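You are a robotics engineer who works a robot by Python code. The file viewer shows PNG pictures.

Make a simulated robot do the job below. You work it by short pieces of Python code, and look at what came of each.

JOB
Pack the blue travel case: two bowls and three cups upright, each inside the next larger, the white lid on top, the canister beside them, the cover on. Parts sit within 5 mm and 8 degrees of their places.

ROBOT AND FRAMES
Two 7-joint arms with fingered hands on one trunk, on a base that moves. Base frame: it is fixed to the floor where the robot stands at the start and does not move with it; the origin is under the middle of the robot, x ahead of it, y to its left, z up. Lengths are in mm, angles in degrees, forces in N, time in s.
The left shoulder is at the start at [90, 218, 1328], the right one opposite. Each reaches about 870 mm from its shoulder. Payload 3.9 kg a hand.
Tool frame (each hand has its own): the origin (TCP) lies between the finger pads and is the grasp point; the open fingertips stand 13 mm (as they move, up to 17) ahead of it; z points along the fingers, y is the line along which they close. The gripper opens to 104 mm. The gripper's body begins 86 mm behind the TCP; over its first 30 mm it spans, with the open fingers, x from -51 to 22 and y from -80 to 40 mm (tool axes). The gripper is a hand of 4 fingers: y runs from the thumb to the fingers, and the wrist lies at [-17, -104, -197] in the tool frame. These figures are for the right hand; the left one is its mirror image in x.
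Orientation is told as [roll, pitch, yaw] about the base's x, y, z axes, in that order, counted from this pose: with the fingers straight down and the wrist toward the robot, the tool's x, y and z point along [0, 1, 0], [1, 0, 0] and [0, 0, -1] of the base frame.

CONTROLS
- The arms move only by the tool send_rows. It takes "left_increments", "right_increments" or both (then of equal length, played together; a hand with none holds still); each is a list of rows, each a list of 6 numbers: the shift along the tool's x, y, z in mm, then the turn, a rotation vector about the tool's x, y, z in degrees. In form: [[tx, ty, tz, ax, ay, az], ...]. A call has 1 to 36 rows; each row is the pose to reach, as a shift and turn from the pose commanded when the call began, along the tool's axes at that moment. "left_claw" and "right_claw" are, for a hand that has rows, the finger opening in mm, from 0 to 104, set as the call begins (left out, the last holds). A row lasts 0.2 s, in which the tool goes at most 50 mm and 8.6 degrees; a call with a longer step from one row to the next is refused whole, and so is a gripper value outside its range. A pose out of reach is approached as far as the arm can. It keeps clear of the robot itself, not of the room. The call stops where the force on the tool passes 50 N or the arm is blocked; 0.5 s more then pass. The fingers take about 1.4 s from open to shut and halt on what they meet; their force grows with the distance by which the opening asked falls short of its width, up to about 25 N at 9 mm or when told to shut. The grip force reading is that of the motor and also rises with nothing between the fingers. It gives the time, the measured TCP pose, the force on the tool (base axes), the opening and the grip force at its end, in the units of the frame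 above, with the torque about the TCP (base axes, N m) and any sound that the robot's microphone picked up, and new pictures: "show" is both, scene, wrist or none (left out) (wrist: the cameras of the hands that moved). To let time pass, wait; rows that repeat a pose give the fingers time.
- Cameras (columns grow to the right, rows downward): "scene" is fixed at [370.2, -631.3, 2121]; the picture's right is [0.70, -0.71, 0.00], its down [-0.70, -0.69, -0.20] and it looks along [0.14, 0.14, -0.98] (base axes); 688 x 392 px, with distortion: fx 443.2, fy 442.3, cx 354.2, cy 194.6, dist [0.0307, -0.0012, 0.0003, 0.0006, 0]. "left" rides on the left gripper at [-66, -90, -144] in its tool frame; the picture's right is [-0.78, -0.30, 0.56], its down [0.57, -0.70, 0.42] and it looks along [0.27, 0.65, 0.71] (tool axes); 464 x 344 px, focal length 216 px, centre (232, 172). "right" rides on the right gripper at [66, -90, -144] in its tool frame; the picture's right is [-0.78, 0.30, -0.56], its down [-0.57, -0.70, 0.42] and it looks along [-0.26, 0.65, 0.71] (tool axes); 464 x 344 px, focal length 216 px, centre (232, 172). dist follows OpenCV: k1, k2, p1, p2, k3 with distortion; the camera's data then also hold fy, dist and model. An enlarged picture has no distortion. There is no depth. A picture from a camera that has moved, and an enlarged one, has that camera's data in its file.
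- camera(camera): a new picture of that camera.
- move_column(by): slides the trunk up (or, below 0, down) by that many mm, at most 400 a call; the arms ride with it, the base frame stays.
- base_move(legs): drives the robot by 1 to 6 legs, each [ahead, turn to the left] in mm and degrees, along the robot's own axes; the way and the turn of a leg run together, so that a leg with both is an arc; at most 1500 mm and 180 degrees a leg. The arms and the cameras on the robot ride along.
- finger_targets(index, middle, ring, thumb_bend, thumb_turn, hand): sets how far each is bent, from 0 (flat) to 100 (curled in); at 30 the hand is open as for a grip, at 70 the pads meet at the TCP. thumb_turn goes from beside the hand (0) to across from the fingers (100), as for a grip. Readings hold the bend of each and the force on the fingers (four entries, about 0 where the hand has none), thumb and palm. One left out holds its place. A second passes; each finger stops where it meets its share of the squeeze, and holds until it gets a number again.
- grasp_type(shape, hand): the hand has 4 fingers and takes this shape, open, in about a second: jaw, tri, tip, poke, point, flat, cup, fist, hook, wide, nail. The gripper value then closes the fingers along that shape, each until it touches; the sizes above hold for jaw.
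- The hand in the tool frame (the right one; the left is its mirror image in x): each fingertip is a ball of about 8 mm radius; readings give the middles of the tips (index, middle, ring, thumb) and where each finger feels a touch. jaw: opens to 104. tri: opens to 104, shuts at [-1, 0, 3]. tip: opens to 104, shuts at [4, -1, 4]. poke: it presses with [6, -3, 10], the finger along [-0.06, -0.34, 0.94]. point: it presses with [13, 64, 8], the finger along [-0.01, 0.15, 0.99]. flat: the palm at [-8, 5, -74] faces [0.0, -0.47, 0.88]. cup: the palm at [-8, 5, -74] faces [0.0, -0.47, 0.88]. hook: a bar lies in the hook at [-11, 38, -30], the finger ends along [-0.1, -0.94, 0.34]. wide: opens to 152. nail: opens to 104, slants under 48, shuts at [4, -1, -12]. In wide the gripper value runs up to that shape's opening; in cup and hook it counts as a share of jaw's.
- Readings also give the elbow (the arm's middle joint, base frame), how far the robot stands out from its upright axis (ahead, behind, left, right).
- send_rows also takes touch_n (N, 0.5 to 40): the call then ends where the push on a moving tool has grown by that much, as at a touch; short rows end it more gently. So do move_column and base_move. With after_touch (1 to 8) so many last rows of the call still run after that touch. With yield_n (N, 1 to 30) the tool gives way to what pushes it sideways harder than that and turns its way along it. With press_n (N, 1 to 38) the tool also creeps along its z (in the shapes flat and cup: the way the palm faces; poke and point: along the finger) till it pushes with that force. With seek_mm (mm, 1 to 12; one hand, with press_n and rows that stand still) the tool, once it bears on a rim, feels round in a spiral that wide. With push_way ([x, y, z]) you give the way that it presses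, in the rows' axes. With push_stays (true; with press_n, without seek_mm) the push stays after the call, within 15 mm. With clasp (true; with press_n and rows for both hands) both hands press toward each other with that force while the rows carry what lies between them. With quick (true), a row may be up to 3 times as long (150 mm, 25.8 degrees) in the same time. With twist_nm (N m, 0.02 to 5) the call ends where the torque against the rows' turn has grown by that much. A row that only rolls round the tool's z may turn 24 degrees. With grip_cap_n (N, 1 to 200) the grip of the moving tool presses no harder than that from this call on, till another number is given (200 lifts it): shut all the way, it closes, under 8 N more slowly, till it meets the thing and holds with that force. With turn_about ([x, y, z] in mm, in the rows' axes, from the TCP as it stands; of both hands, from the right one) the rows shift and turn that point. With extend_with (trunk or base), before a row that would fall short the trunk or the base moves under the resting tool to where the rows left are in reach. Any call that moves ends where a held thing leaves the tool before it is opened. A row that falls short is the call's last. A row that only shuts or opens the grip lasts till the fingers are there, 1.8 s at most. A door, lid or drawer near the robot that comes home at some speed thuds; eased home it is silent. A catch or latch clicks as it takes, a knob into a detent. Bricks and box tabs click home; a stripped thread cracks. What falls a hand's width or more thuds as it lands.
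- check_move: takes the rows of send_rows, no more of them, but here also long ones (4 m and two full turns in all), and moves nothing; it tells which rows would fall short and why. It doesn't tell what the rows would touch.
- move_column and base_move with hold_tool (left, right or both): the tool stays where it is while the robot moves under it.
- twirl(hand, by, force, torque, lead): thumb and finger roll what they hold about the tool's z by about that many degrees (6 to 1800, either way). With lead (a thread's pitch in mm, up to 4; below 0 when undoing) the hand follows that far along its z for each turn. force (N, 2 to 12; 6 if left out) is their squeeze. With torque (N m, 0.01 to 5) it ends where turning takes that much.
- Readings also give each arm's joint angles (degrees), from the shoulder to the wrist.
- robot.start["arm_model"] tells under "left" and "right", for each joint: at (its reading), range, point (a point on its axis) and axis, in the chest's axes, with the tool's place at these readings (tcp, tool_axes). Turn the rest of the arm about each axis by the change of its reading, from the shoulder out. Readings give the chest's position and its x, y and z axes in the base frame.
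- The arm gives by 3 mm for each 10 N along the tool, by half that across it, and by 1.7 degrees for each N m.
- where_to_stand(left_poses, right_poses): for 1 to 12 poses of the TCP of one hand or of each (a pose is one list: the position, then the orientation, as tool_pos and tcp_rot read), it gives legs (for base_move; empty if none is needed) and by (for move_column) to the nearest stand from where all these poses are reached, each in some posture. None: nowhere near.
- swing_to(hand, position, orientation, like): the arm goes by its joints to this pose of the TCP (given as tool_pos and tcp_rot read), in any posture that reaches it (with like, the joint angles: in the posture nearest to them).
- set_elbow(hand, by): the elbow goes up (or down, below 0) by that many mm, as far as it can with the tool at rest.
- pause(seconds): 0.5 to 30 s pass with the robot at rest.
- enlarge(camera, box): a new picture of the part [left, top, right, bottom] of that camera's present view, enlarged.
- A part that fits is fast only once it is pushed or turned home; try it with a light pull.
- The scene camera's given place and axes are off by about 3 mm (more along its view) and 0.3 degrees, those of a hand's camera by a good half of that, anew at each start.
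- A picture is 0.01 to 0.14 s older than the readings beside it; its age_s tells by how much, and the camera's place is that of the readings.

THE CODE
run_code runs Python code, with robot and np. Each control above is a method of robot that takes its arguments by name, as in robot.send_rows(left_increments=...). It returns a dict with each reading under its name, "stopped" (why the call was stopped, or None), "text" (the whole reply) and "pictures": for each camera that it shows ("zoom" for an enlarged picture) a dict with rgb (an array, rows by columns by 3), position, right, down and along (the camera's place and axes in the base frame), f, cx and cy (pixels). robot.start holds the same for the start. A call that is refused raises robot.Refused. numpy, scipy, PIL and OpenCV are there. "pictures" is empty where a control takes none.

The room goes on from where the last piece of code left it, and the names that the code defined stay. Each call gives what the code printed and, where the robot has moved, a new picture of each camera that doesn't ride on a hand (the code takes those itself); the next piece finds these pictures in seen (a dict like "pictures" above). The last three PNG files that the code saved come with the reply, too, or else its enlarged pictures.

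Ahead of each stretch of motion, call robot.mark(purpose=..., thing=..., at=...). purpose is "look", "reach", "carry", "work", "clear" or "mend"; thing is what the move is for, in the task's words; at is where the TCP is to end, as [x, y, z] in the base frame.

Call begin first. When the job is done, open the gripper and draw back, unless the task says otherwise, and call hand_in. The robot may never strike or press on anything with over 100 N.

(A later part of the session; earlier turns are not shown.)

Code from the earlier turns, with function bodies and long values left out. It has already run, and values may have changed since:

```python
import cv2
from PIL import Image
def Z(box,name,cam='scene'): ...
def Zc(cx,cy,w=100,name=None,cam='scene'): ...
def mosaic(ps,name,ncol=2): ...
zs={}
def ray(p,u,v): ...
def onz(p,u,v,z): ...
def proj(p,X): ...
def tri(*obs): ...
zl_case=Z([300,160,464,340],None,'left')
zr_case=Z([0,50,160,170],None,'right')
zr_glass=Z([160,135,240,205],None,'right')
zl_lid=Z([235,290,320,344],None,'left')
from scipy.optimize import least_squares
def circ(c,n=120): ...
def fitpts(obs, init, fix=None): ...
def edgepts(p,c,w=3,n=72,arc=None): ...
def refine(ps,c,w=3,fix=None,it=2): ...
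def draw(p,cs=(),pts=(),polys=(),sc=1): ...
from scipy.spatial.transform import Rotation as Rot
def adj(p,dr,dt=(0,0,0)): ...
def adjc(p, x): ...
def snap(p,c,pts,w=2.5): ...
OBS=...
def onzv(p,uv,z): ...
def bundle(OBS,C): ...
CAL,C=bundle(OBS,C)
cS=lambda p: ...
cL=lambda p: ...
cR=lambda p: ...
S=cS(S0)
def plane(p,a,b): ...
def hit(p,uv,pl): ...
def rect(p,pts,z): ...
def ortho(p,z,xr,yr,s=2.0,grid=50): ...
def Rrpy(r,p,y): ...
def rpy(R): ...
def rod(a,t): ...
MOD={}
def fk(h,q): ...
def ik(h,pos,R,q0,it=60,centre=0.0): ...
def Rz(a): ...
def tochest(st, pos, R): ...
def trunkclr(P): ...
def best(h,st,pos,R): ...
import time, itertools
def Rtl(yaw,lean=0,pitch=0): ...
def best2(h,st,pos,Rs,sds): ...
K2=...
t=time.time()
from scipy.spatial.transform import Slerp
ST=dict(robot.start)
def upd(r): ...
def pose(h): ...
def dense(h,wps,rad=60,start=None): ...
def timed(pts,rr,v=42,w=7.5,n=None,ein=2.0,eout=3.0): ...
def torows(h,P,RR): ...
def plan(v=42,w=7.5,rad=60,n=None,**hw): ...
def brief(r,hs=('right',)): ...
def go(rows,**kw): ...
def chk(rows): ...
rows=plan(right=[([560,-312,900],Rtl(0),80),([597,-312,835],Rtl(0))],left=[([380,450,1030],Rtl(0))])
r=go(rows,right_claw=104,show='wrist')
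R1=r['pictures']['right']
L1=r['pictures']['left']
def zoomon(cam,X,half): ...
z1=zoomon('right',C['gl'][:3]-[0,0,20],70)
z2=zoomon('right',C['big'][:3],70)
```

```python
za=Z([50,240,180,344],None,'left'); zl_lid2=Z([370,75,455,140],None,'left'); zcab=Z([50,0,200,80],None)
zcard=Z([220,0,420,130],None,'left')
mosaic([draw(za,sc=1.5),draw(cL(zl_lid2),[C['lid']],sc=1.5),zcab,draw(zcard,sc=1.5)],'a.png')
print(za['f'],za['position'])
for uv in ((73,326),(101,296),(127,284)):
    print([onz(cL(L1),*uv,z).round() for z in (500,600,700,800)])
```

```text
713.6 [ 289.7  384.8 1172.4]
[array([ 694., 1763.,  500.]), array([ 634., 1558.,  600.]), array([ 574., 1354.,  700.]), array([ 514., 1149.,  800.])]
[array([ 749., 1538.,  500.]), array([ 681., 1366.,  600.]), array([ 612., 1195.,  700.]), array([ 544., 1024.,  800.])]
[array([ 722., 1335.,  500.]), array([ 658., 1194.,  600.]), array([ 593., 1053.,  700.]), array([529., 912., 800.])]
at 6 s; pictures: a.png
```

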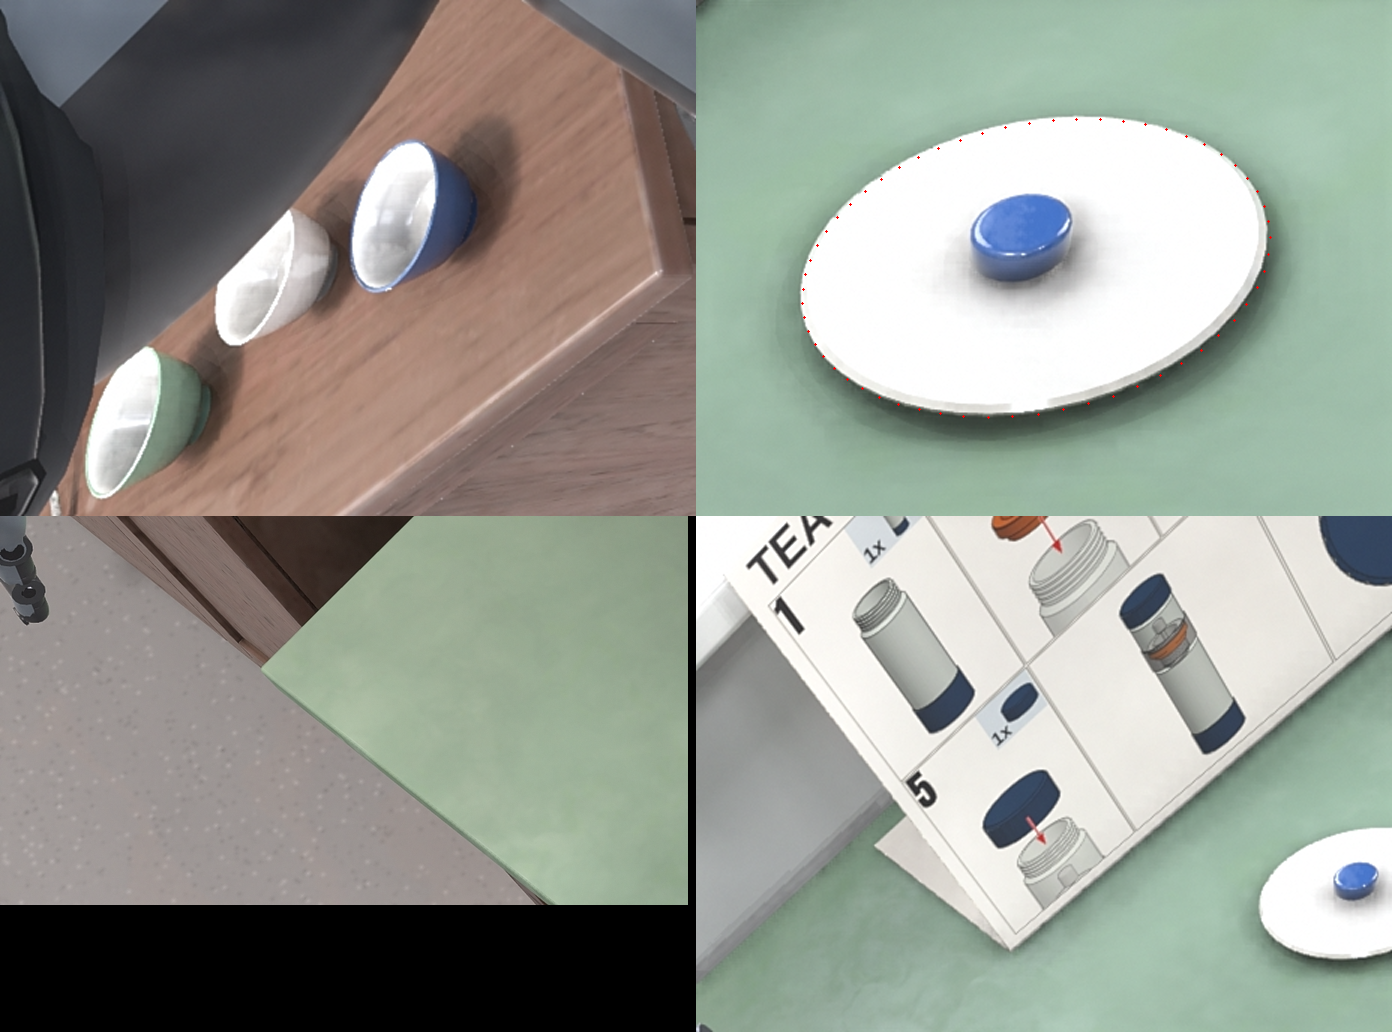

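```python
def snap2(p,c,w=4,arc=None):
    c=np.array(c,float)
    for ww in (w,2):
        pts=edgepts(p,c,ww,arc=arc); c,e=fitpts([(p,pts)],c,{2:c[2]})
    return edgepts(p,c,2,arc=arc)
def rawpts(pc,c,**k): return snap2(pc,c,**k)
OBS+=[('gl','R',z1,[(x/1.5,(y-516)/1.5) for x,y in [(198,770),(232,667),(290,619),(365,603),(440,627),(490,680),(510,735),(212,845),(260,912),(330,951)]]),
 ('glb','R',z1,snap2(cR(z1),C['glb'],4,(-90,110))),
 ('sm','R',z2,snap2(cR(z2),C['sm'],3)),
 ('lid','L',zl_lid2,[((x-696)/1.5,y/1.5) for x,y in [(800,292),(850,200),(960,135),(1075,116),(1190,135),(1256,195),(1200,332),(1100,383),(980,404),(870,385)]])]
OBS=[o for o in OBS if not(o[0]=='lid' and o[2] is zl_lid)]
CAL,C=bundle(OBS,C)
print({k:v.round(2) for k,v in CAL.items()}); print(C)
print('knob',tri((cS(zs['lid']),342,181),(cL(zl_lid),204,311),(cL(zl_lid2),(1021-696)/1.5,225/1.5)))
print(fitpts([(cL(zl_lid2),[((x-696)/1.5,y/1.5) for x,y in [(970,237),(1030,194),(1072,215),(1010,256)]]),(cS(zs['lid']),[(323,181),(361,181),(342,163),(342,199)])],[541,158,755,10]))
print('card corner',tri((cS(zs['case']),540,104),(cL(zl_case),266,32),(cR(zr_case),401,141),(cR(z2),(999-696)/1.5,(818-516)/1.5)))
mosaic([draw(cR(z1),[C['gl'],C['glb']],sc=1.5),draw(cR(zr_glass),[C['gl'],C['glb']],sc=1.5)],'a.png')
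```

```text
{'S': array([ 0.13, -0.08,  0.43, -0.97, -0.64,  0.96]), 'L': array([-0.01,  0.17,  0.1 ,  0.06, -0.11, -1.49]), 'R': array([-0.09,  0.15, -0.11, -0.11, -0.12,  1.29])}
{'big': array([575.3, -33.2, 763.5,  42.2]), 'sm': array([ 587.9, -130.3,  764. ,   24. ]), 'gl': array([ 595.9, -311.9,  779. ,   46.9]), 'glb': array([ 595.8, -311.7,  733.6,   32. ]), 'gc': array([ 837.7, -176.2,  763.5,   29.9]), 'lid': array([541.3, 156.9, 739. ,  43.1])}
knob (array([541.2, 156.8, 751.5]), [0.5, 0.3, 0.3])
(array([541.3, 157. , 751.8,   9.3]), 0.29)
card corner (array([ 702.2, -110.6,  733.1]), [0.6, 1.0, 2.3, 2.5])
at 6 s; pictures: a.png
```

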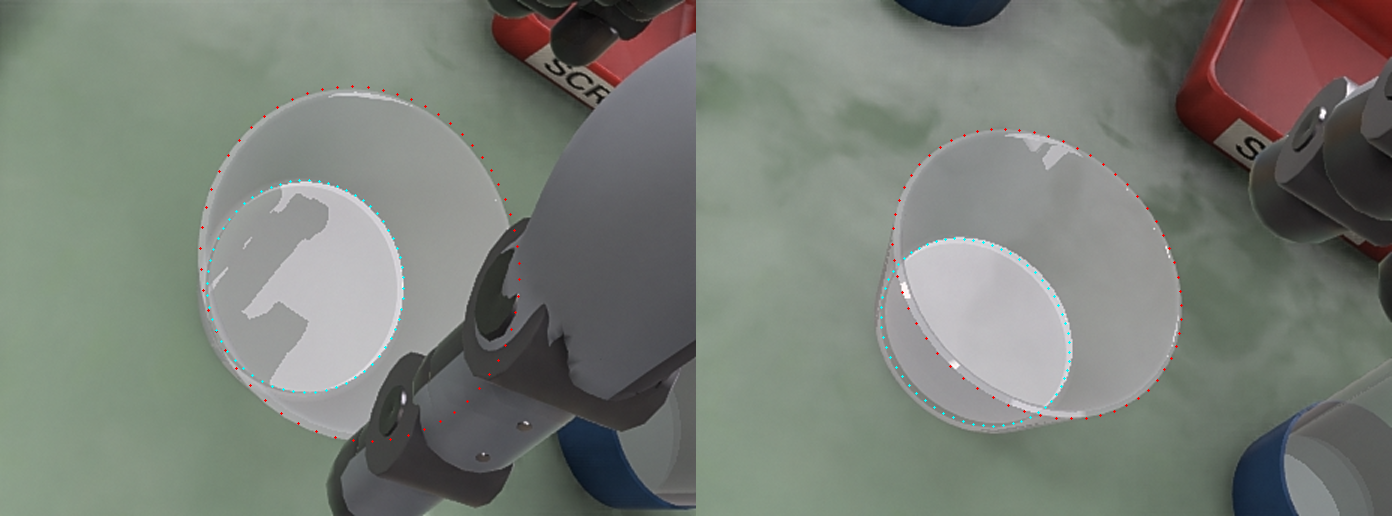

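```python
rows=plan(v=25,right=[([595.6,-312,773],Rtl(0))])
r=go(rows)
r=go({'right_increments':[[0]*6]},right_claw=0,grip_cap_n=9,show='wrist')
z3=zoomon('right',C['gl'][:3]-[0,0,20],85)
mosaic([draw(cR(z3),[C['gl'],C['glb']],sc=2),Zc(335,158,100)],'a.png')
print(r['text'])
```

```text
t 6.9 stopped: None
right pos [597.5, -311.2, 772.5] rot [-0.1, 0.0, 0.1] F [-0.6, -0.2, -0.3] T [0.0, 0.01, 0.02] w 103.8 grip 0.0
   q [20.0, 46.1, -50.4, 76.2, 19.7, -32.6, 51.1] elbow [184.7, -408.7, 1115.5] ff [0.1, 0.0, 0.0, 0.0, 0.0, 0.0] tips [[11.7, 58.9, 3.3], [-11.4, 59.7, 3.8], [-30.0, -6.7, -53.8], [0.3, -60.1, 0.8]]
   right joints allow a turn about the tool's z of [110.0, -20.0]
t 7.8 stopped: None
right pos [597.6, -311.4, 772.4] rot [-0.1, 0.1, 0.1] F [-0.2, -0.3, 0.4] T [0.0, 0.01, -0.02] w 90.0 grip 5.4
   q [20.0, 46.1, -50.4, 76.2, 19.7, -32.6, 51.1] elbow [185.6, -410.0, 1119.4] ff [0.0, 1.0, 0.1, 0.0, 0.7, 0.0] tips [[12.3, 54.2, 3.8], [-11.6, 50.0, 3.2], [-30.0, -6.7, -53.8], [-0.5, -56.7, 2.3]]
   left_mean force [0.18, -0.13, -0.2]
   right_mean force [-0.07, 0.05, 0.15]
   right_touch [None, [-9.9, 42.5, 2.3], None, [1.5, -47.3, -5.8]]
   right joints allow a turn about the tool's z of [110.0, -20.0]
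time: 7.8
left_tool_pos: [380.0, 449.9, 1028.8]
left_tcp_rot: [0.1, 0.1, 0.0]
left_wrist_force: [0.1, -0.8, -0.7]
left_mean force: [0.18, -0.13, -0.2]
left_ft_torque: [-0.01, 0.02, -0.01]
left_width: 104.0
left_finger_force: 0.0
left_shape: jaw
left_bend: [30.0, 30.0, 30.0, 30.0, 98.0]
left_finger forces: [0.0, 0.0, 0.0, 0.0, 0.1, 0.0]
left_fingertips: [[-12.6, 58.6, 3.9], [10.5, 59.9, 3.7], [34.7, 60.2, 0.3], [0.5, -60.0, 0.4]]
left_joint angles: [-14.8, 145.4, -35.4, 118.7, -114.9, -12.4, -115.3]
left_elbow: [133.0, 405.5, 1531.7]
right_tool_pos: [597.6, -311.4, 772.4]
right_tcp_rot: [-0.1, 0.1, 0.1]
right_wrist_force: [-0.2, -0.3, 0.4]
right_mean force: [-0.07, 0.05, 0.15]
right_ft_torque: [0.0, 0.01, -0.02]
right_width: 90.0
right_finger_force: 5.4
right_shape: tri
right_bend: [34.0, 38.0, 95.0, 33.0, 98.0]
right_finger forces: [0.0, 1.0, 0.1, 0.0, 0.7, 0.0]
right_fingertips: [[12.3, 54.2, 3.8], [-11.6, 50.0, 3.2], [-30.0, -6.7, -53.8], [-0.5, -56.7, 2.3]]
right_touch: [-, [-9.9, 42.5, 2.3], -, [1.5, -47.3, -5.8]]
right_joint angles: [20.0, 46.1, -50.4, 76.2, 19.7, -32.6, 51.1]
right_elbow: [185.6, -410.0, 1119.4]
right joints allow a turn about the tool's z of: [110.0, -20.0]
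trunk travel left (down, up): [-765.0, 175.0]
robot x, y, heading: [3.5, 0.4, -0.1]
stands out: [672.0, 235.0, 545.0, 485.0]
chest position: [-0.3, 0.5, 1311.0]
chest axes: [[1.0, 0.0, -0.0003], [0.0, 1.0, 0.0], [0.0003, 0.0, 1.0]]
at 8 s; pictures: scene, a.png
```

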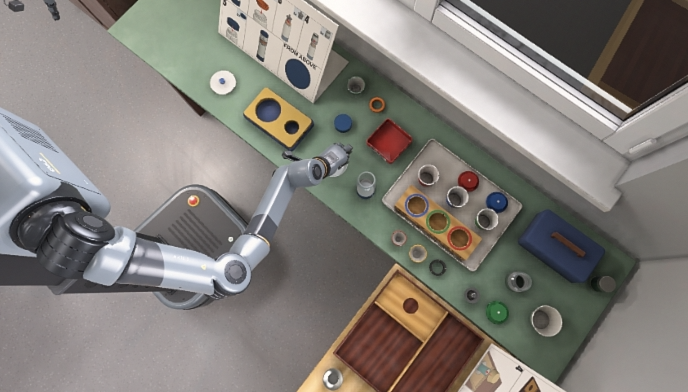

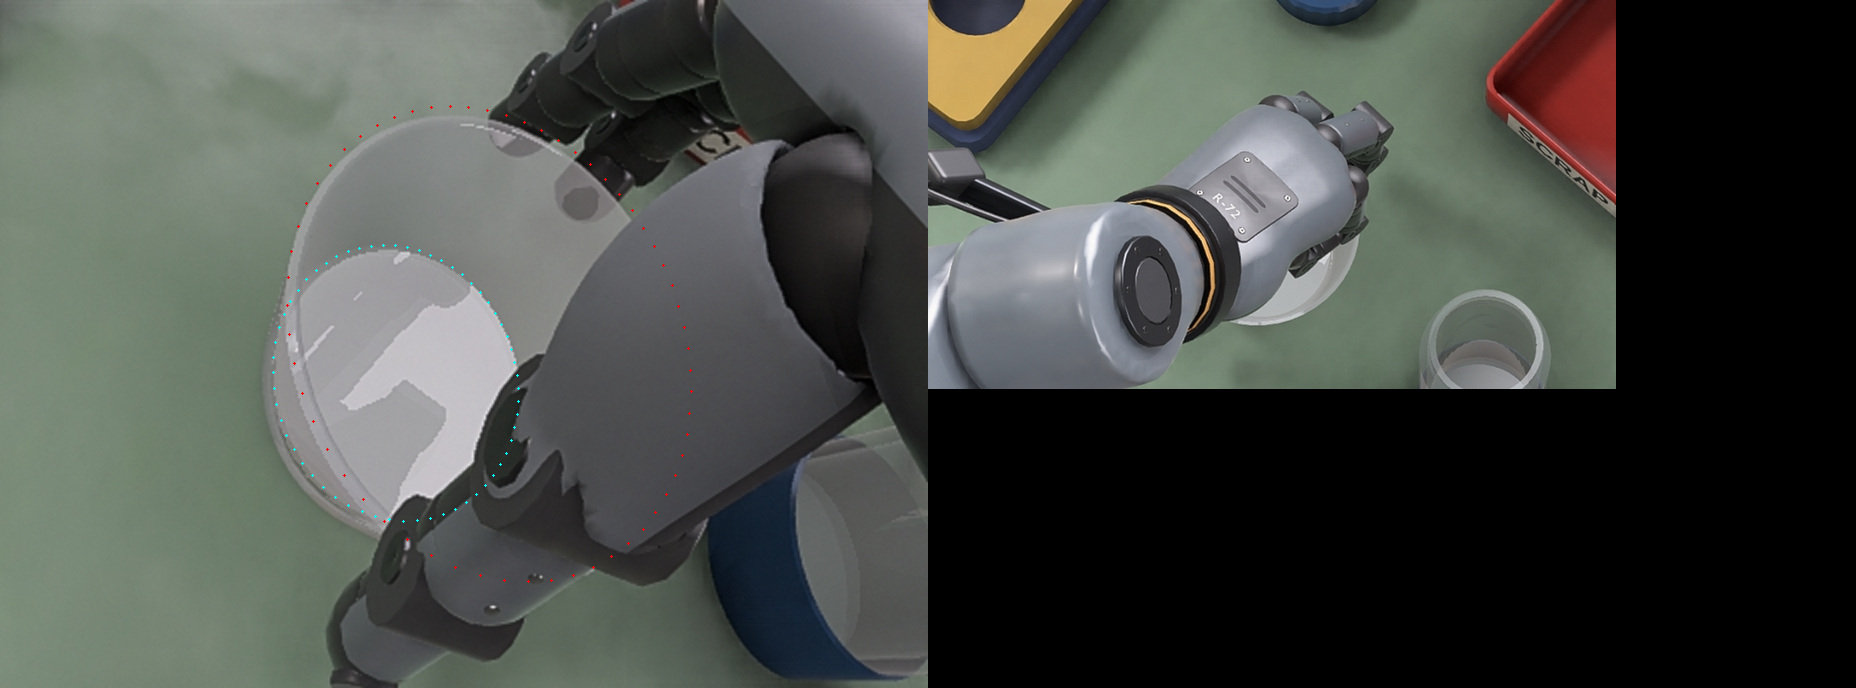

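```python
r=robot.camera(camera='right'); print(r['text']); print(r.keys())
```

```text
taken
dict_keys(['stopped', 'text', 'taken', 'pictures'])
at 8 s; pictures: none, as the robot has not moved
```

```python
CMD={'right':(np.array([596.8,-311.7,773.9]),Rtl(0)),'left':(np.array([380,450,1030.]),Rtl(0))}
def pose(h): return CMD[h]
def meas(h): return np.array(ST[h+'_tool_pos'],float),Rrpy(*ST[h+'_tcp_rot'])
def sync(*hs):
    for h in hs: CMD[h]=meas(h)
def brief(r,hs=('right',)):
    print('t',r['time'],'stopped:',r['stopped'])
    for h in hs:
        print(h,'pos',r[h+'_tool_pos'],'cmd',CMD[h][0].round(1),'rot',r[h+'_tcp_rot'],'F',r[h+'_wrist_force'],'T',r[h+'_ft_torque'],'w',r[h+'_width'],'grip',r[h+'_finger_force'])
        print('   q',r[h+'_joint angles'],'elbow',r[h+'_elbow'],'ff',r[h+'_finger forces'],'tips',r[h+'_fingertips'])
    known=set(robot.start.keys())
    for k in r:
        if k not in known and (not k.startswith(('left','right')) or k.startswith(tuple(hs))): print('  ',k,r[k])
def go(rows,**kw):
    r=upd(robot.send_rows(**rows,**kw)); hs=[k.split('_')[0] for k in rows]
    for h in hs:
        p0,R=CMD[h]; l=np.array(rows[h+'_increments'][-1],float)
        CMD[h]=(p0+R@l[:3],R@Rot.from_rotvec(np.radians(l[3:])).as_matrix())
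        if r['stopped'] or 'press_n' in kw or 'yield_n' in kw or np.linalg.norm(CMD[h][0]-meas(h)[0])>4: sync(h); print('(synced)')
    brief(r,hs); return r
robot.mark(purpose='carry',thing='glass bowl (the larger bowl)',at=[575,-33,779])
r=go(plan(v=20,right=[([596.8,-311.7,825],Rtl(0))]),show='wrist')
z4=zoomon('right',meas('right')[0]-[0,0,10],85)
def held(h,p,init,w=5,arc=None):
    c=np.array(init,float)
    for ww in (w,3,2):
        pts=edgepts(p,c,ww,arc=arc); c,e=fitpts([(p,pts)],c,{3:init[3]})
    return c,e
d=meas('right')[0]-[597.6,-311.4,772.4]
mosaic([draw(cR(z4),[C['gl']+np.r_[d,0],C['glb']+np.r_[d,0]],sc=2),Zc(335,158,100)],'a.png')
```

```text
t 9.4 stopped: None
right pos [597.4, -312.3, 825.2] cmd [ 596.8 -311.7  825. ] rot [-0.1, 0.0, 0.1] F [1.0, -0.3, -1.3] T [0.0, 0.0, 0.02] w 85.9 grip 8.7
   q [20.4, 53.1, -49.6, 87.0, 23.6, -38.5, 52.0] elbow [180.8, -432.6, 1143.0] ff [4.3, 3.2, 0.1, 0.0, 7.1, 0.0] tips [[10.9, 48.8, 4.9], [-11.5, 48.4, 3.5], [-29.7, -5.1, -63.8], [-1.7, -53.2, 3.2]]
   right_touch [[11.3, 43.0, -7.3], [-10.3, 41.1, 2.3], None, [0.0, -46.6, 3.6]]
   right joints allow a turn about the tool's z of [130.0, -30.0]
at 9 s; pictures: scene, a.png
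```

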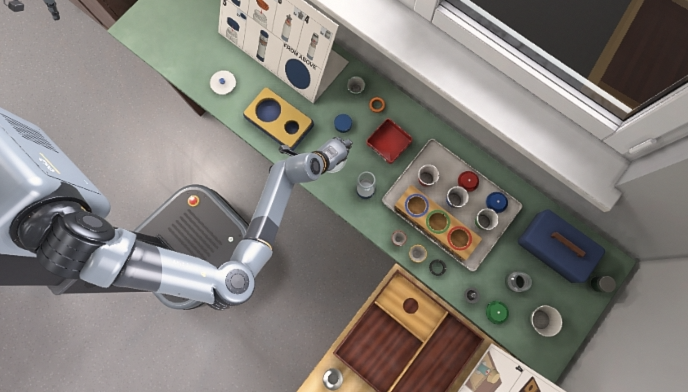

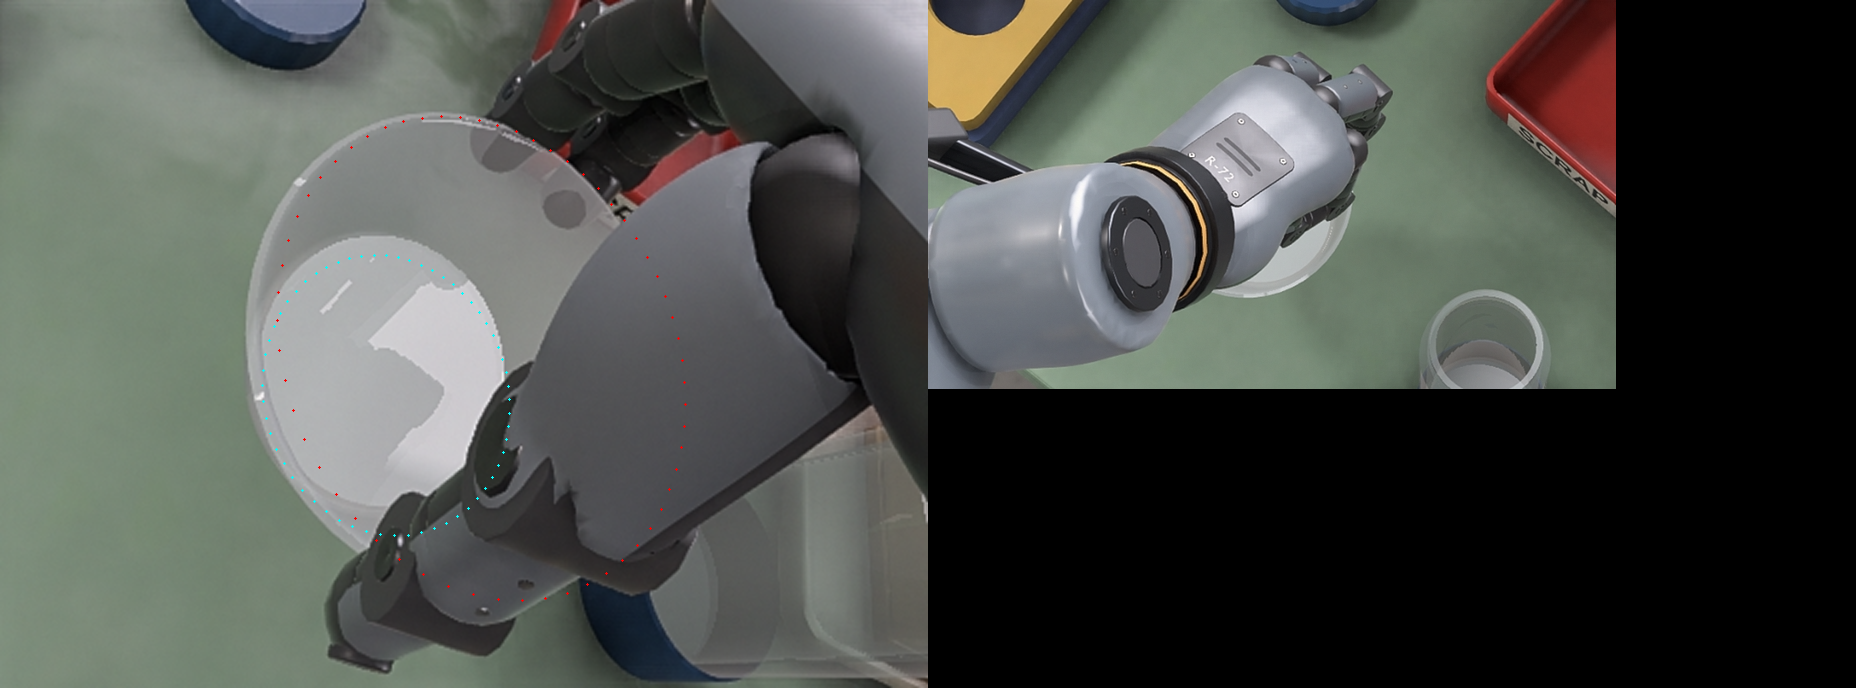

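```python
def ocirc(x,h,r,n=120):
    t=np.linspace(0,2*np.pi,n,endpoint=False); R=Rot.from_rotvec(np.radians([x[3],x[4],0])).as_matrix()
    return np.array(x[:3])+np.c_[r*np.cos(t),r*np.sin(t),np.full(n,h)]@R.T
def fitobj(obs,x0,prior=None):
    # obs: (p,h,r,pts)
    def res(x):
        R=Rot.from_rotvec(np.radians([x[3],x[4],0])).as_matrix(); n=R[:,2]; out=[]
        for p,h,r,pts in obs:
            c=x[:3]+n*h
            for u,v in pts:
                o,d=ray(p,u,v); X=o+d*((c-o)@n)/(d@n); out.append(np.linalg.norm(X-c)-r)
        if prior is not None: out+=list((x-np.array(x0))/np.array(prior)*0.4)
        return np.array(out)
    s=least_squares(res,np.array(x0,float),loss='soft_l1',f_scale=.6)
    return s.x.round(1),round(float(np.sqrt(np.mean(s.fun**2))),2)
def drawo(p,x,cs,sc=1,im=None,col0=0):
    if im is None: im=cv2.resize(p['rgb'],None,fx=sc,fy=sc,interpolation=cv2.INTER_CUBIC).copy()
    cols=[(255,0,0),(0,255,255),(255,0,255),(0,255,0),(255,255,0),(0,0,255)]
    for k,(h,r) in enumerate(cs):
        for q in proj(p,ocirc(x,h,r,60))*sc-.5:
            if np.all(np.abs(q)<5000): cv2.circle(im,(int(round(q[0])),int(round(q[1]))),1,cols[(k+col0)%6],-1)
    return im
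H=lambda pts,s=2,ox=0,oy=0:[((x-ox)/s,(y-oy)/s) for x,y in pts]
z4s=Zc(335,158,100)
obs=[(cR(z4),0,46.9,H([(247,335),(258,262),(293,181),(350,131),(430,112),(500,120),(560,152),(622,216),(256,410)])),
     (cR(z4),-45.4,32,H([(262,340),(285,279),(330,243),(380,235),(440,253),(485,302),(505,370),(285,440),(340,497)])),
     (cS(z4s),0,46.9,H([(1255,297),(1300,286),(1335,258),(1350,222),(1220,292)],1,928))]
x,e=fitobj(obs,[596,-312,831,0,0]); print(x,e, 'rel TCP',x[:3]-meas('right')[0])
mosaic([drawo(cR(z4),x,[(0,46.9),(-45.4,32),(-48.5,33.3)],2),drawo(cS(z4s),x,[(0,46.9),(-45.4,32)])],'a.png')
```

```text
[ 5.962e+02 -3.103e+02  8.263e+02 -5.000e-01 -7.800e+00] 0.56 rel TCP [-1.2  2.   1.1]
at 9 s; pictures: a.png
```

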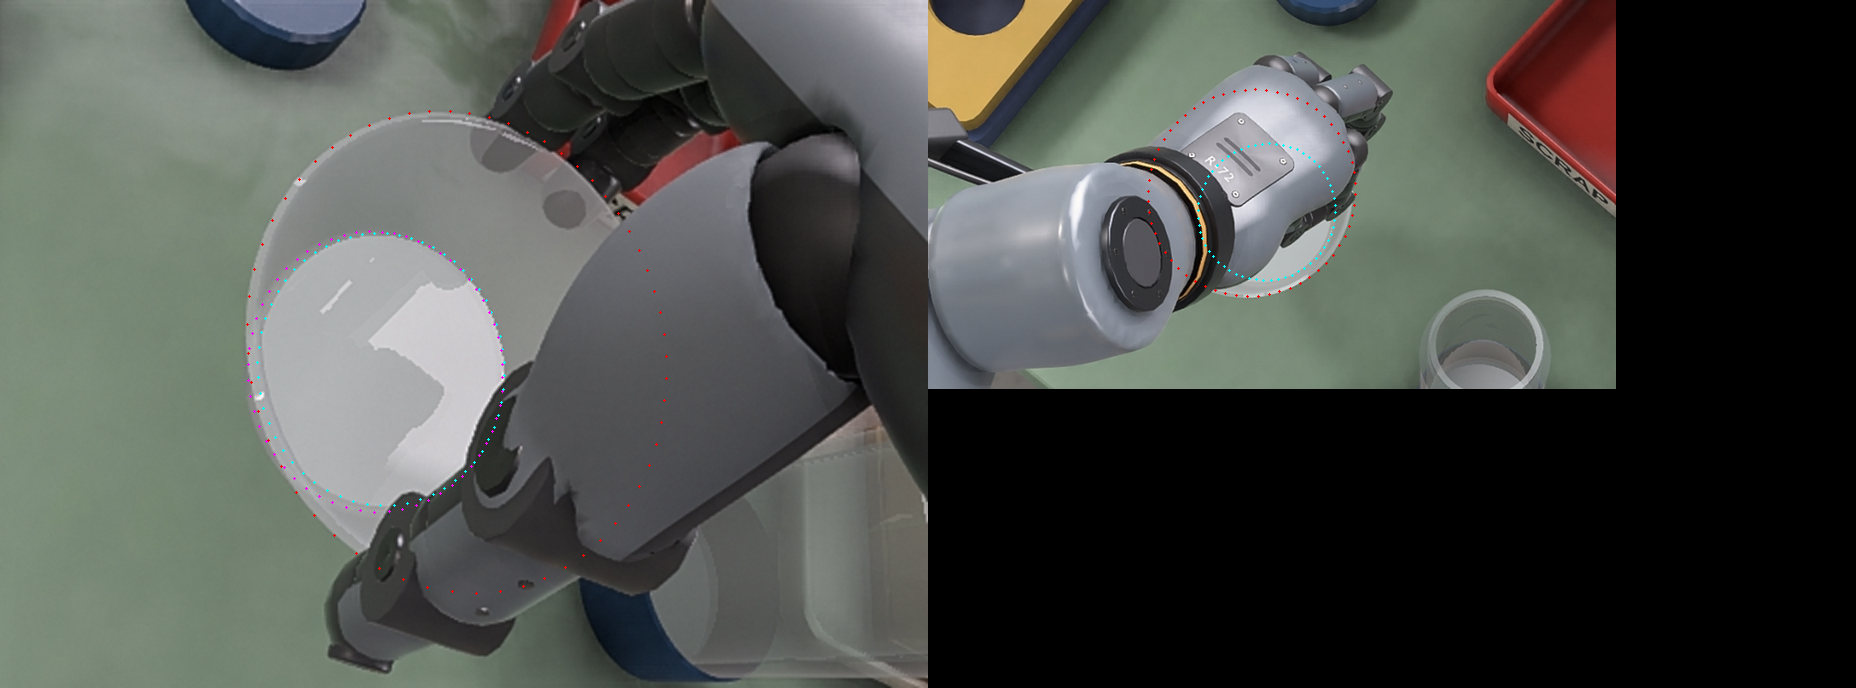

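```python
def inhand(h,x):
    p,R=meas(h); n=Rot.from_rotvec(np.radians([x[3],x[4],0])).as_matrix()[:,2]
    return R.T@(np.array(x[:3])-p),R.T@n
def level(IH,R):  # smallest turn of R that makes the held thing upright
    n=R@IH[1]; ax=np.cross(n,[0,0,1.]); s=np.linalg.norm(ax)
    return (Rot.from_rotvec(ax/s*np.arcsin(s)).as_matrix() if s>1e-6 else np.eye(3))@R
def tcpfor(IH,R,c): return np.array(c,float)-R@IH[0]
def objnow(h,IH):
    p,R=meas(h); n=R@IH[1]; return np.r_[p+R@IH[0],np.degrees(-n[1]),np.degrees(n[0])]
IH=inhand('right',x); Rg=level(IH,Rtl(15)); print(rpy(Rg))
T=tcpfor(IH,Rg,[575.3,-33.2,820]); print(T)
rows=plan(v=32,right=[([592,-230,842],None,80),(T+[3,-50,20],Rg,40),(T,Rg)]); chk(rows)
r=go(rows,show='wrist')
z5=zoomon('right',meas('right')[0]-[0,0,25],85); z5s=Zc(272,112,110)
xo=objnow('right',IH); print(xo)
GL=[(0,46.9),(-45.4,32)]
mosaic([drawo(cR(z5),xo,GL,2,draw(cR(z5),[[0,0,0,1],[0,0,0,1],[0,0,0,1],C['big'],C['sm']],sc=2)),draw(cS(z5s),[C['big'],C['sm']])],'a.png')
```

```text
[ 0.41680863  7.79901022 15.02841167]
[576.81491551 -34.85590995 818.7299633 ]
12 rows: every row is in reach
right fingertips at the last pose, as now bent (base frame): [[622.0, -12.0, 809.0], [626.0, -34.0, 809.0], [589.0, -64.0, 883.0], [527.0, -50.0, 824.0]]
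t 12.1 stopped: None
right pos [578.5, -33.9, 819.7] cmd [576.8 -34.9 818.7] rot [0.5, 7.9, 14.7] F [0.1, 0.1, -0.5] T [-0.04, -0.02, 0.01] w 85.9 grip 8.6
   q [35.2, 26.0, -62.5, 81.2, 21.7, -56.6, 51.1] elbow [260.4, -307.5, 1100.1] ff [4.2, 3.2, 0.0, 0.0, 7.0, 0.0] tips [[10.9, 48.8, 4.9], [-11.5, 48.4, 3.5], [-29.8, -4.4, -64.0], [-0.1, -53.3, 2.1]]
   right_touch [[10.9, 43.9, -6.5], [-9.9, 42.0, 2.8], None, [0.9, -47.5, 4.4]]
   right joints allow a turn about the tool's z of [90.0, -80.0]
[ 5.76997564e+02 -3.22363369e+01  8.20974721e+02  5.40991245e-02
  1.18591344e-01]
at 12 s; pictures: scene, a.png
```

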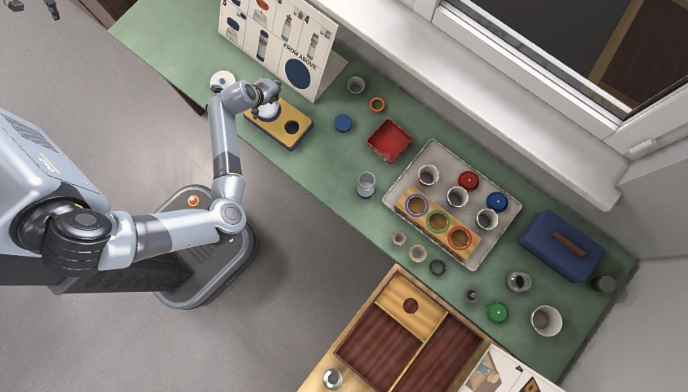

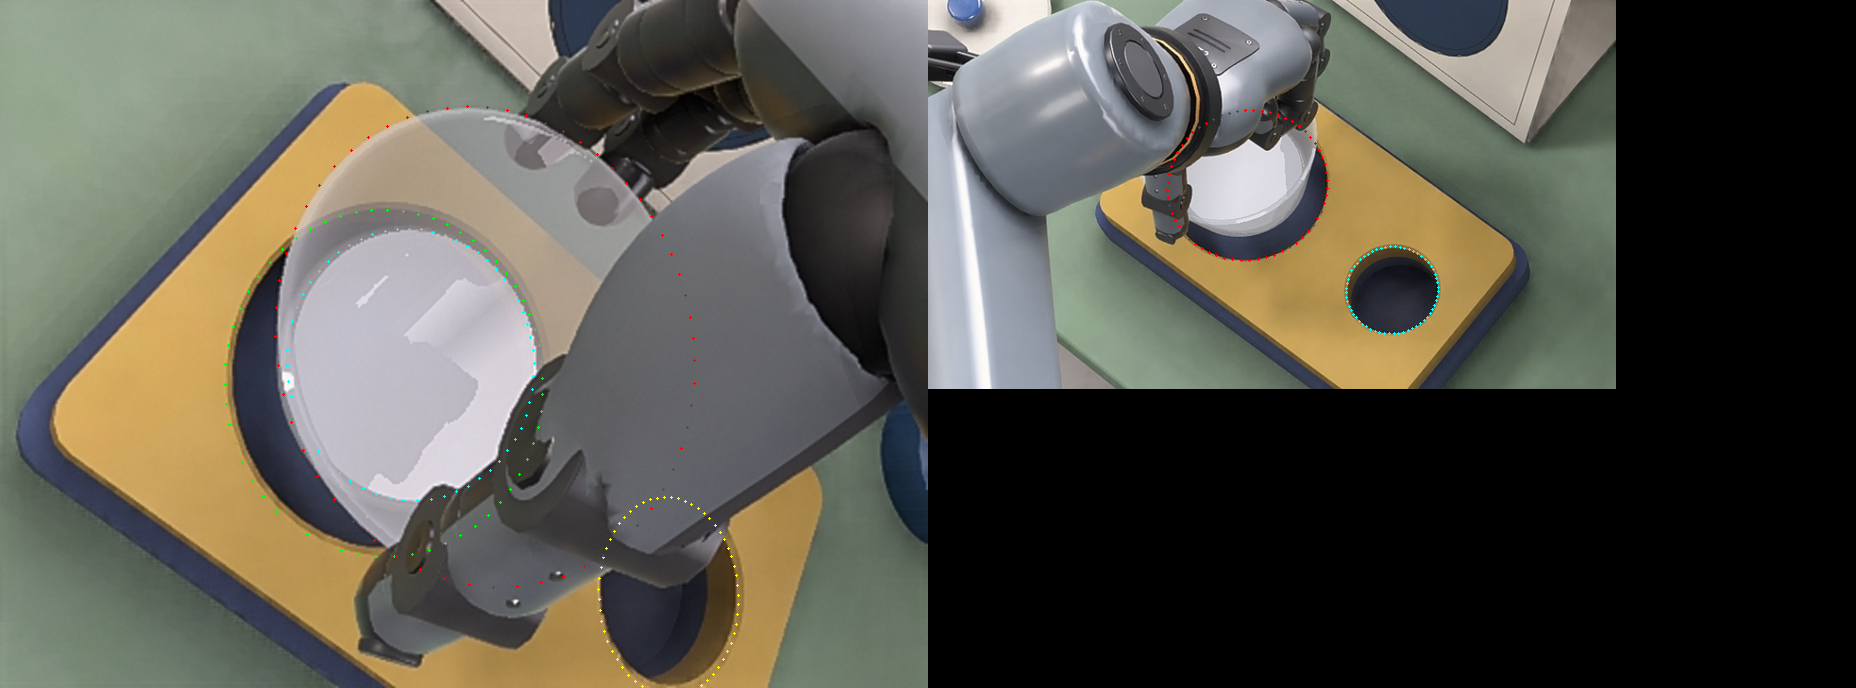

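```python
np.set_printoptions(suppress=True,precision=2)
pb=H([(229,375),(240,305),(275,250),(330,212),(385,202),(440,211),(480,237),(245,465),(290,525),(345,551)])
print(fitpts([(cR(z5),pb)],C['big'],{2:763.5}), fitpts([(cR(z5),pb)],C['big'],{2:763.5,3:42.6}))
ps=H([(598,590),(607,640),(640,678),(690,685),(728,655),(745,600),(737,545)])
print(fitpts([(cR(z5),ps)],C['sm'],{2:763.5}))
pg=edgepts(cR(z5),np.r_[xo[:3],46.9],3,arc=(-10,140)); pf=edgepts(cR(z5),np.r_[xo[:3]-[0,0,45.4],32],3,arc=(-60,140))
print(fitobj([(cR(z5),0,46.9,pg),(cR(z5),-45.4,32,pf)],xo,[3,3,2,3,3]))
zz=Z([110,165,215,275],None,'right')
Image.fromarray(draw(cR(zz),[C['big']],sc=2.5)).save('a.png')
```

```text
(array([576.9, -33.4, 763.5,  43.5]), 0.42) (array([576.7, -32.3, 763.5,  42.6]), 0.73)
(array([ 590.9, -129.6,  763.5,   25.6]), 0.34)
(array([578.1, -32.5, 819.2,  -0.7,  -0.1]), 0.31)
at 12 s; pictures: a.png
```

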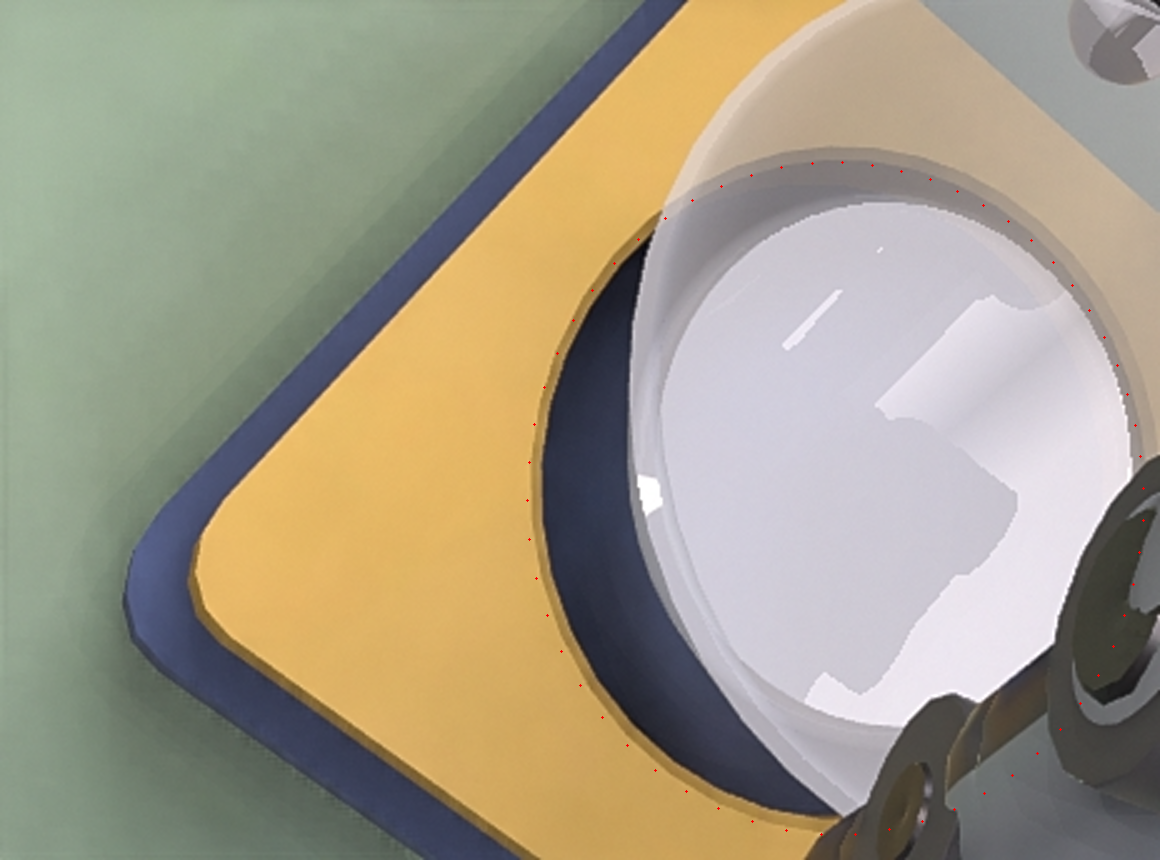

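```python
def line(h,d,step=4.5,R=None):
    p0,R0_=CMD[h]; d=np.array(d,float); n=max(1,int(np.ceil(np.linalg.norm(d)/step)))
    rv=np.zeros(3) if R is None else np.degrees(Rot.from_matrix(R0_.T@R).as_rotvec())
    return [[round(float(v),2) for v in np.r_[R0_.T@d*(k+1)/n,rv*(k+1)/n]] for k in range(n)]
def zs_rows(h,xy,dzs,R=None):
    # descend through the given cumulative drops, doing the sideways shift in the first two rows
    p0,R0_=CMD[h]; out=[]
    rv=np.zeros(3) if R is None else np.degrees(Rot.from_matrix(R0_.T@R).as_rotvec())
    for k,dz in enumerate(dzs):
        s=min(1,(k+1)/2); out.append([round(float(v),2) for v in np.r_[R0_.T@np.array([xy[0]*s,xy[1]*s,-dz]),rv*s]])
    return {h+'_increments':out}
r=go(zs_rows('right',(-1.3,-0.8),[5,10,15,20,24,27,30,32,34,36,38,40]),touch_n=2.5,show='wrist')
z6=zoomon('right',meas('right')[0]-[0,0,25],85); z6s=Zc(272,112,110)
xo=objnow('right',IH); print(xo)
mosaic([drawo(cR(z6),xo,GL,2),draw(cS(z6s),[C['big'],C['sm']])],'a.png')
```

```text
(synced)
t 14.9 stopped: stopped in row 11 (right hand): the force on the tool changed by as much as was asked; the commanded pose now lies on the row's line, as far along as the tool got
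right pos [576.9, -36.6, 783.3] cmd [576.9 -36.6 783.3] rot [0.6, 7.8, 14.7] F [0.3, 0.1, 0.3] T [0.01, -0.04, -0.02] w 86.3 grip 9.1
   q [34.2, 23.1, -63.7, 74.3, 19.8, -51.3, 51.1] elbow [254.4, -296.5, 1093.8] ff [3.9, 2.9, 0.0, 0.0, 6.3, 0.1] tips [[10.9, 48.8, 4.9], [-11.2, 47.2, 4.0], [-29.8, -4.4, -64.0], [-0.1, -53.3, 2.1]]
   right_touch [[11.0, 44.0, -6.6], [-9.9, 40.9, 2.7], None, [1.1, -47.2, 5.0]]
   right joints allow a turn about the tool's z of [80.0, -70.0]
   stopped in row 11 (right hand) the force on the tool changed by as much as was asked; the commanded pose now lies on the row's line, as far along as the tool got
[575.4  -34.94 784.58   0.18   0.05]
at 15 s; pictures: scene, a.png
```

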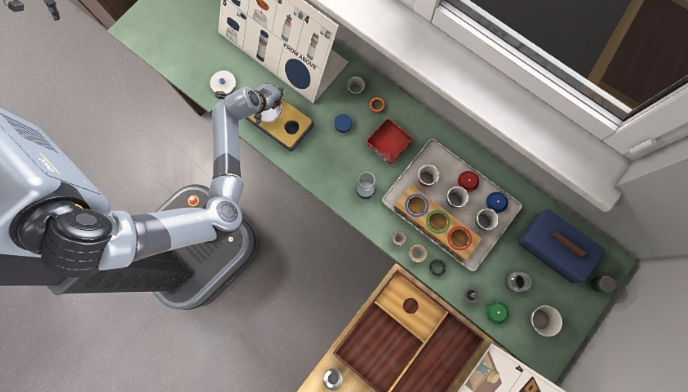

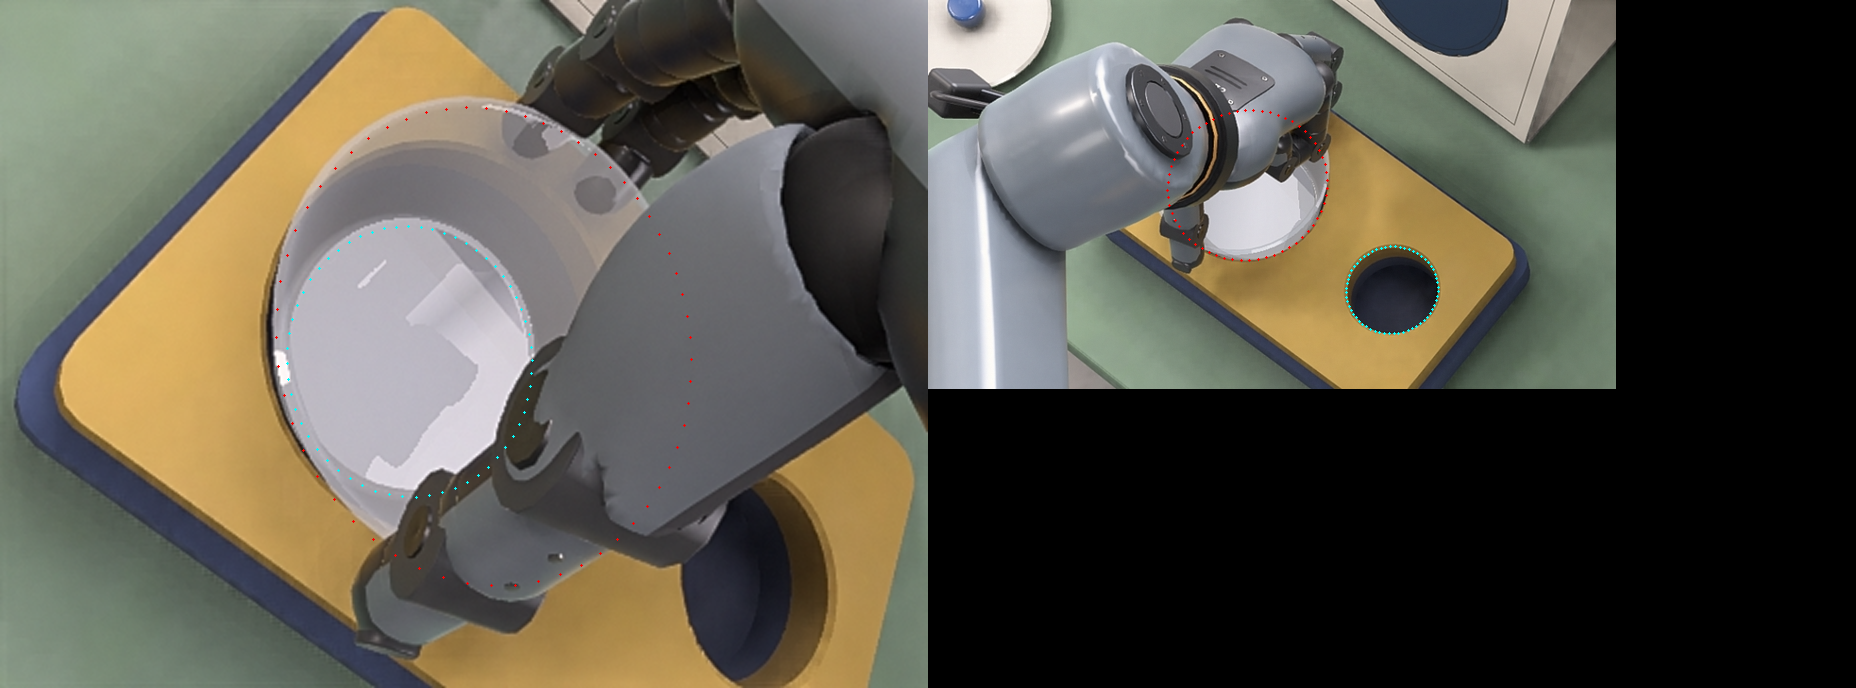

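```python
robot.mark(purpose='clear',thing='glass bowl (the larger bowl)',at=[360,-400,1000])
p0=CMD['right'][0]
rows=plan(right=[(p0+[0,0,75],None,45),([450,-220,990],Rtl(-10),150),([360,-400,1000],Rtl(-35))])
rows['right_increments']=[[0]*6]*2+rows['right_increments']
chk(rows)
r=go(rows,right_claw=104,show='wrist')
z7s=Zc(272,112,110); R2=r['pictures']['right']
p=cS(z7s); c,e=refine([p],np.array([576,-33,785,46.9]),4,{2:785}); print(c,e)
mosaic([draw(p,[c,np.r_[c[:2],739.6,32]],sc=1.5),draw(cR(R2),sc=2)],'a.png')
```

```text
17 rows: every row is in reach
right fingertips at the last pose, as now bent (base frame): [[407.0, -419.0, 997.0], [393.0, -436.0, 997.0], [340.0, -422.0, 1065.0], [317.0, -370.0, 998.0]]
t 19.9 stopped: None
right pos [359.2, -401.0, 1000.3] cmd [ 360. -400. 1000.] rot [0.1, 0.1, -35.1] F [0.4, 0.1, 0.3] T [-0.05, 0.01, -0.02] w 101.4 grip 0.1
   q [-35.2, 37.9, 5.4, 143.8, 8.7, -79.4, 52.9] elbow [-73.5, -390.5, 1120.9] ff [0.0, 0.1, 0.1, 0.1, 0.0, 0.1] tips [[11.9, 58.9, 2.8], [-10.4, 60.3, 4.6], [-29.4, -7.3, -53.8], [0.0, -60.7, 1.3]]
   right joints allow a turn about the tool's z of [70.0, -250.0]
[574.2 -32.7 785.   47.1] 0.58
at 20 s; pictures: scene
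```

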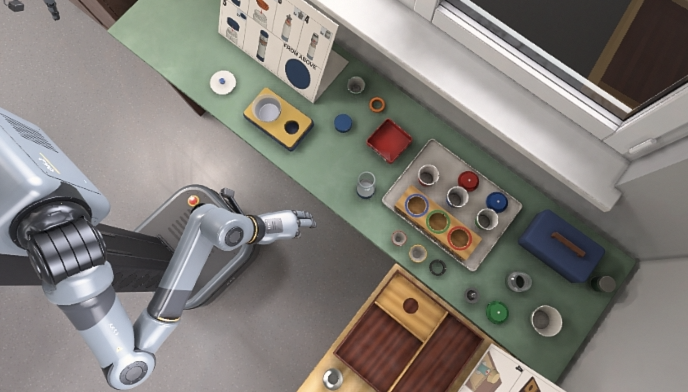

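View /workdir/runs/start0/a.png

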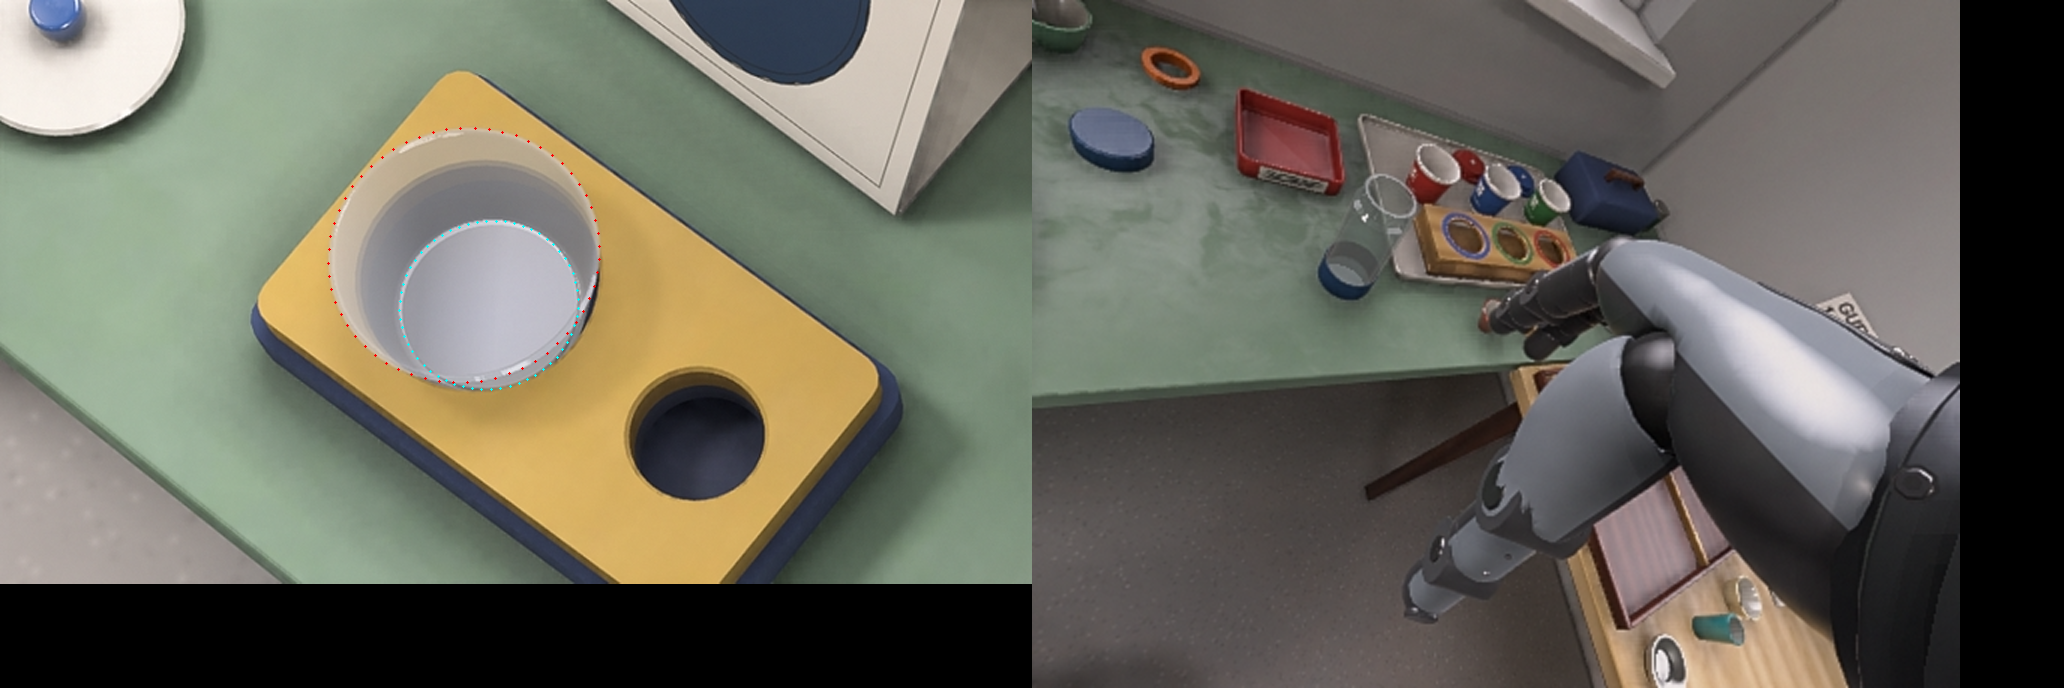

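```python
zr_cov=Z([250,60,330,125],None,'right'); zr_sill=Z([230,0,350,90],None,'right'); zr_bot=Z([130,70,240,155],None,'right'); zr_leg=Z([150,170,270,260],None,'right')
zs_cov=Z([512,200,628,300],None); zs_bot=Zc(368,185,100); zs_case=Zc(278,120,125); zs_case0=zs['case']
mosaic([draw(p,sc=1.5) for p in (zr_cov,zr_sill,zr_bot,zr_leg)],'a.png')
mosaic([draw(zs_cov,sc=2)],'b.png',1)
```

```text
at 20 s; pictures: a.png, b.png
```

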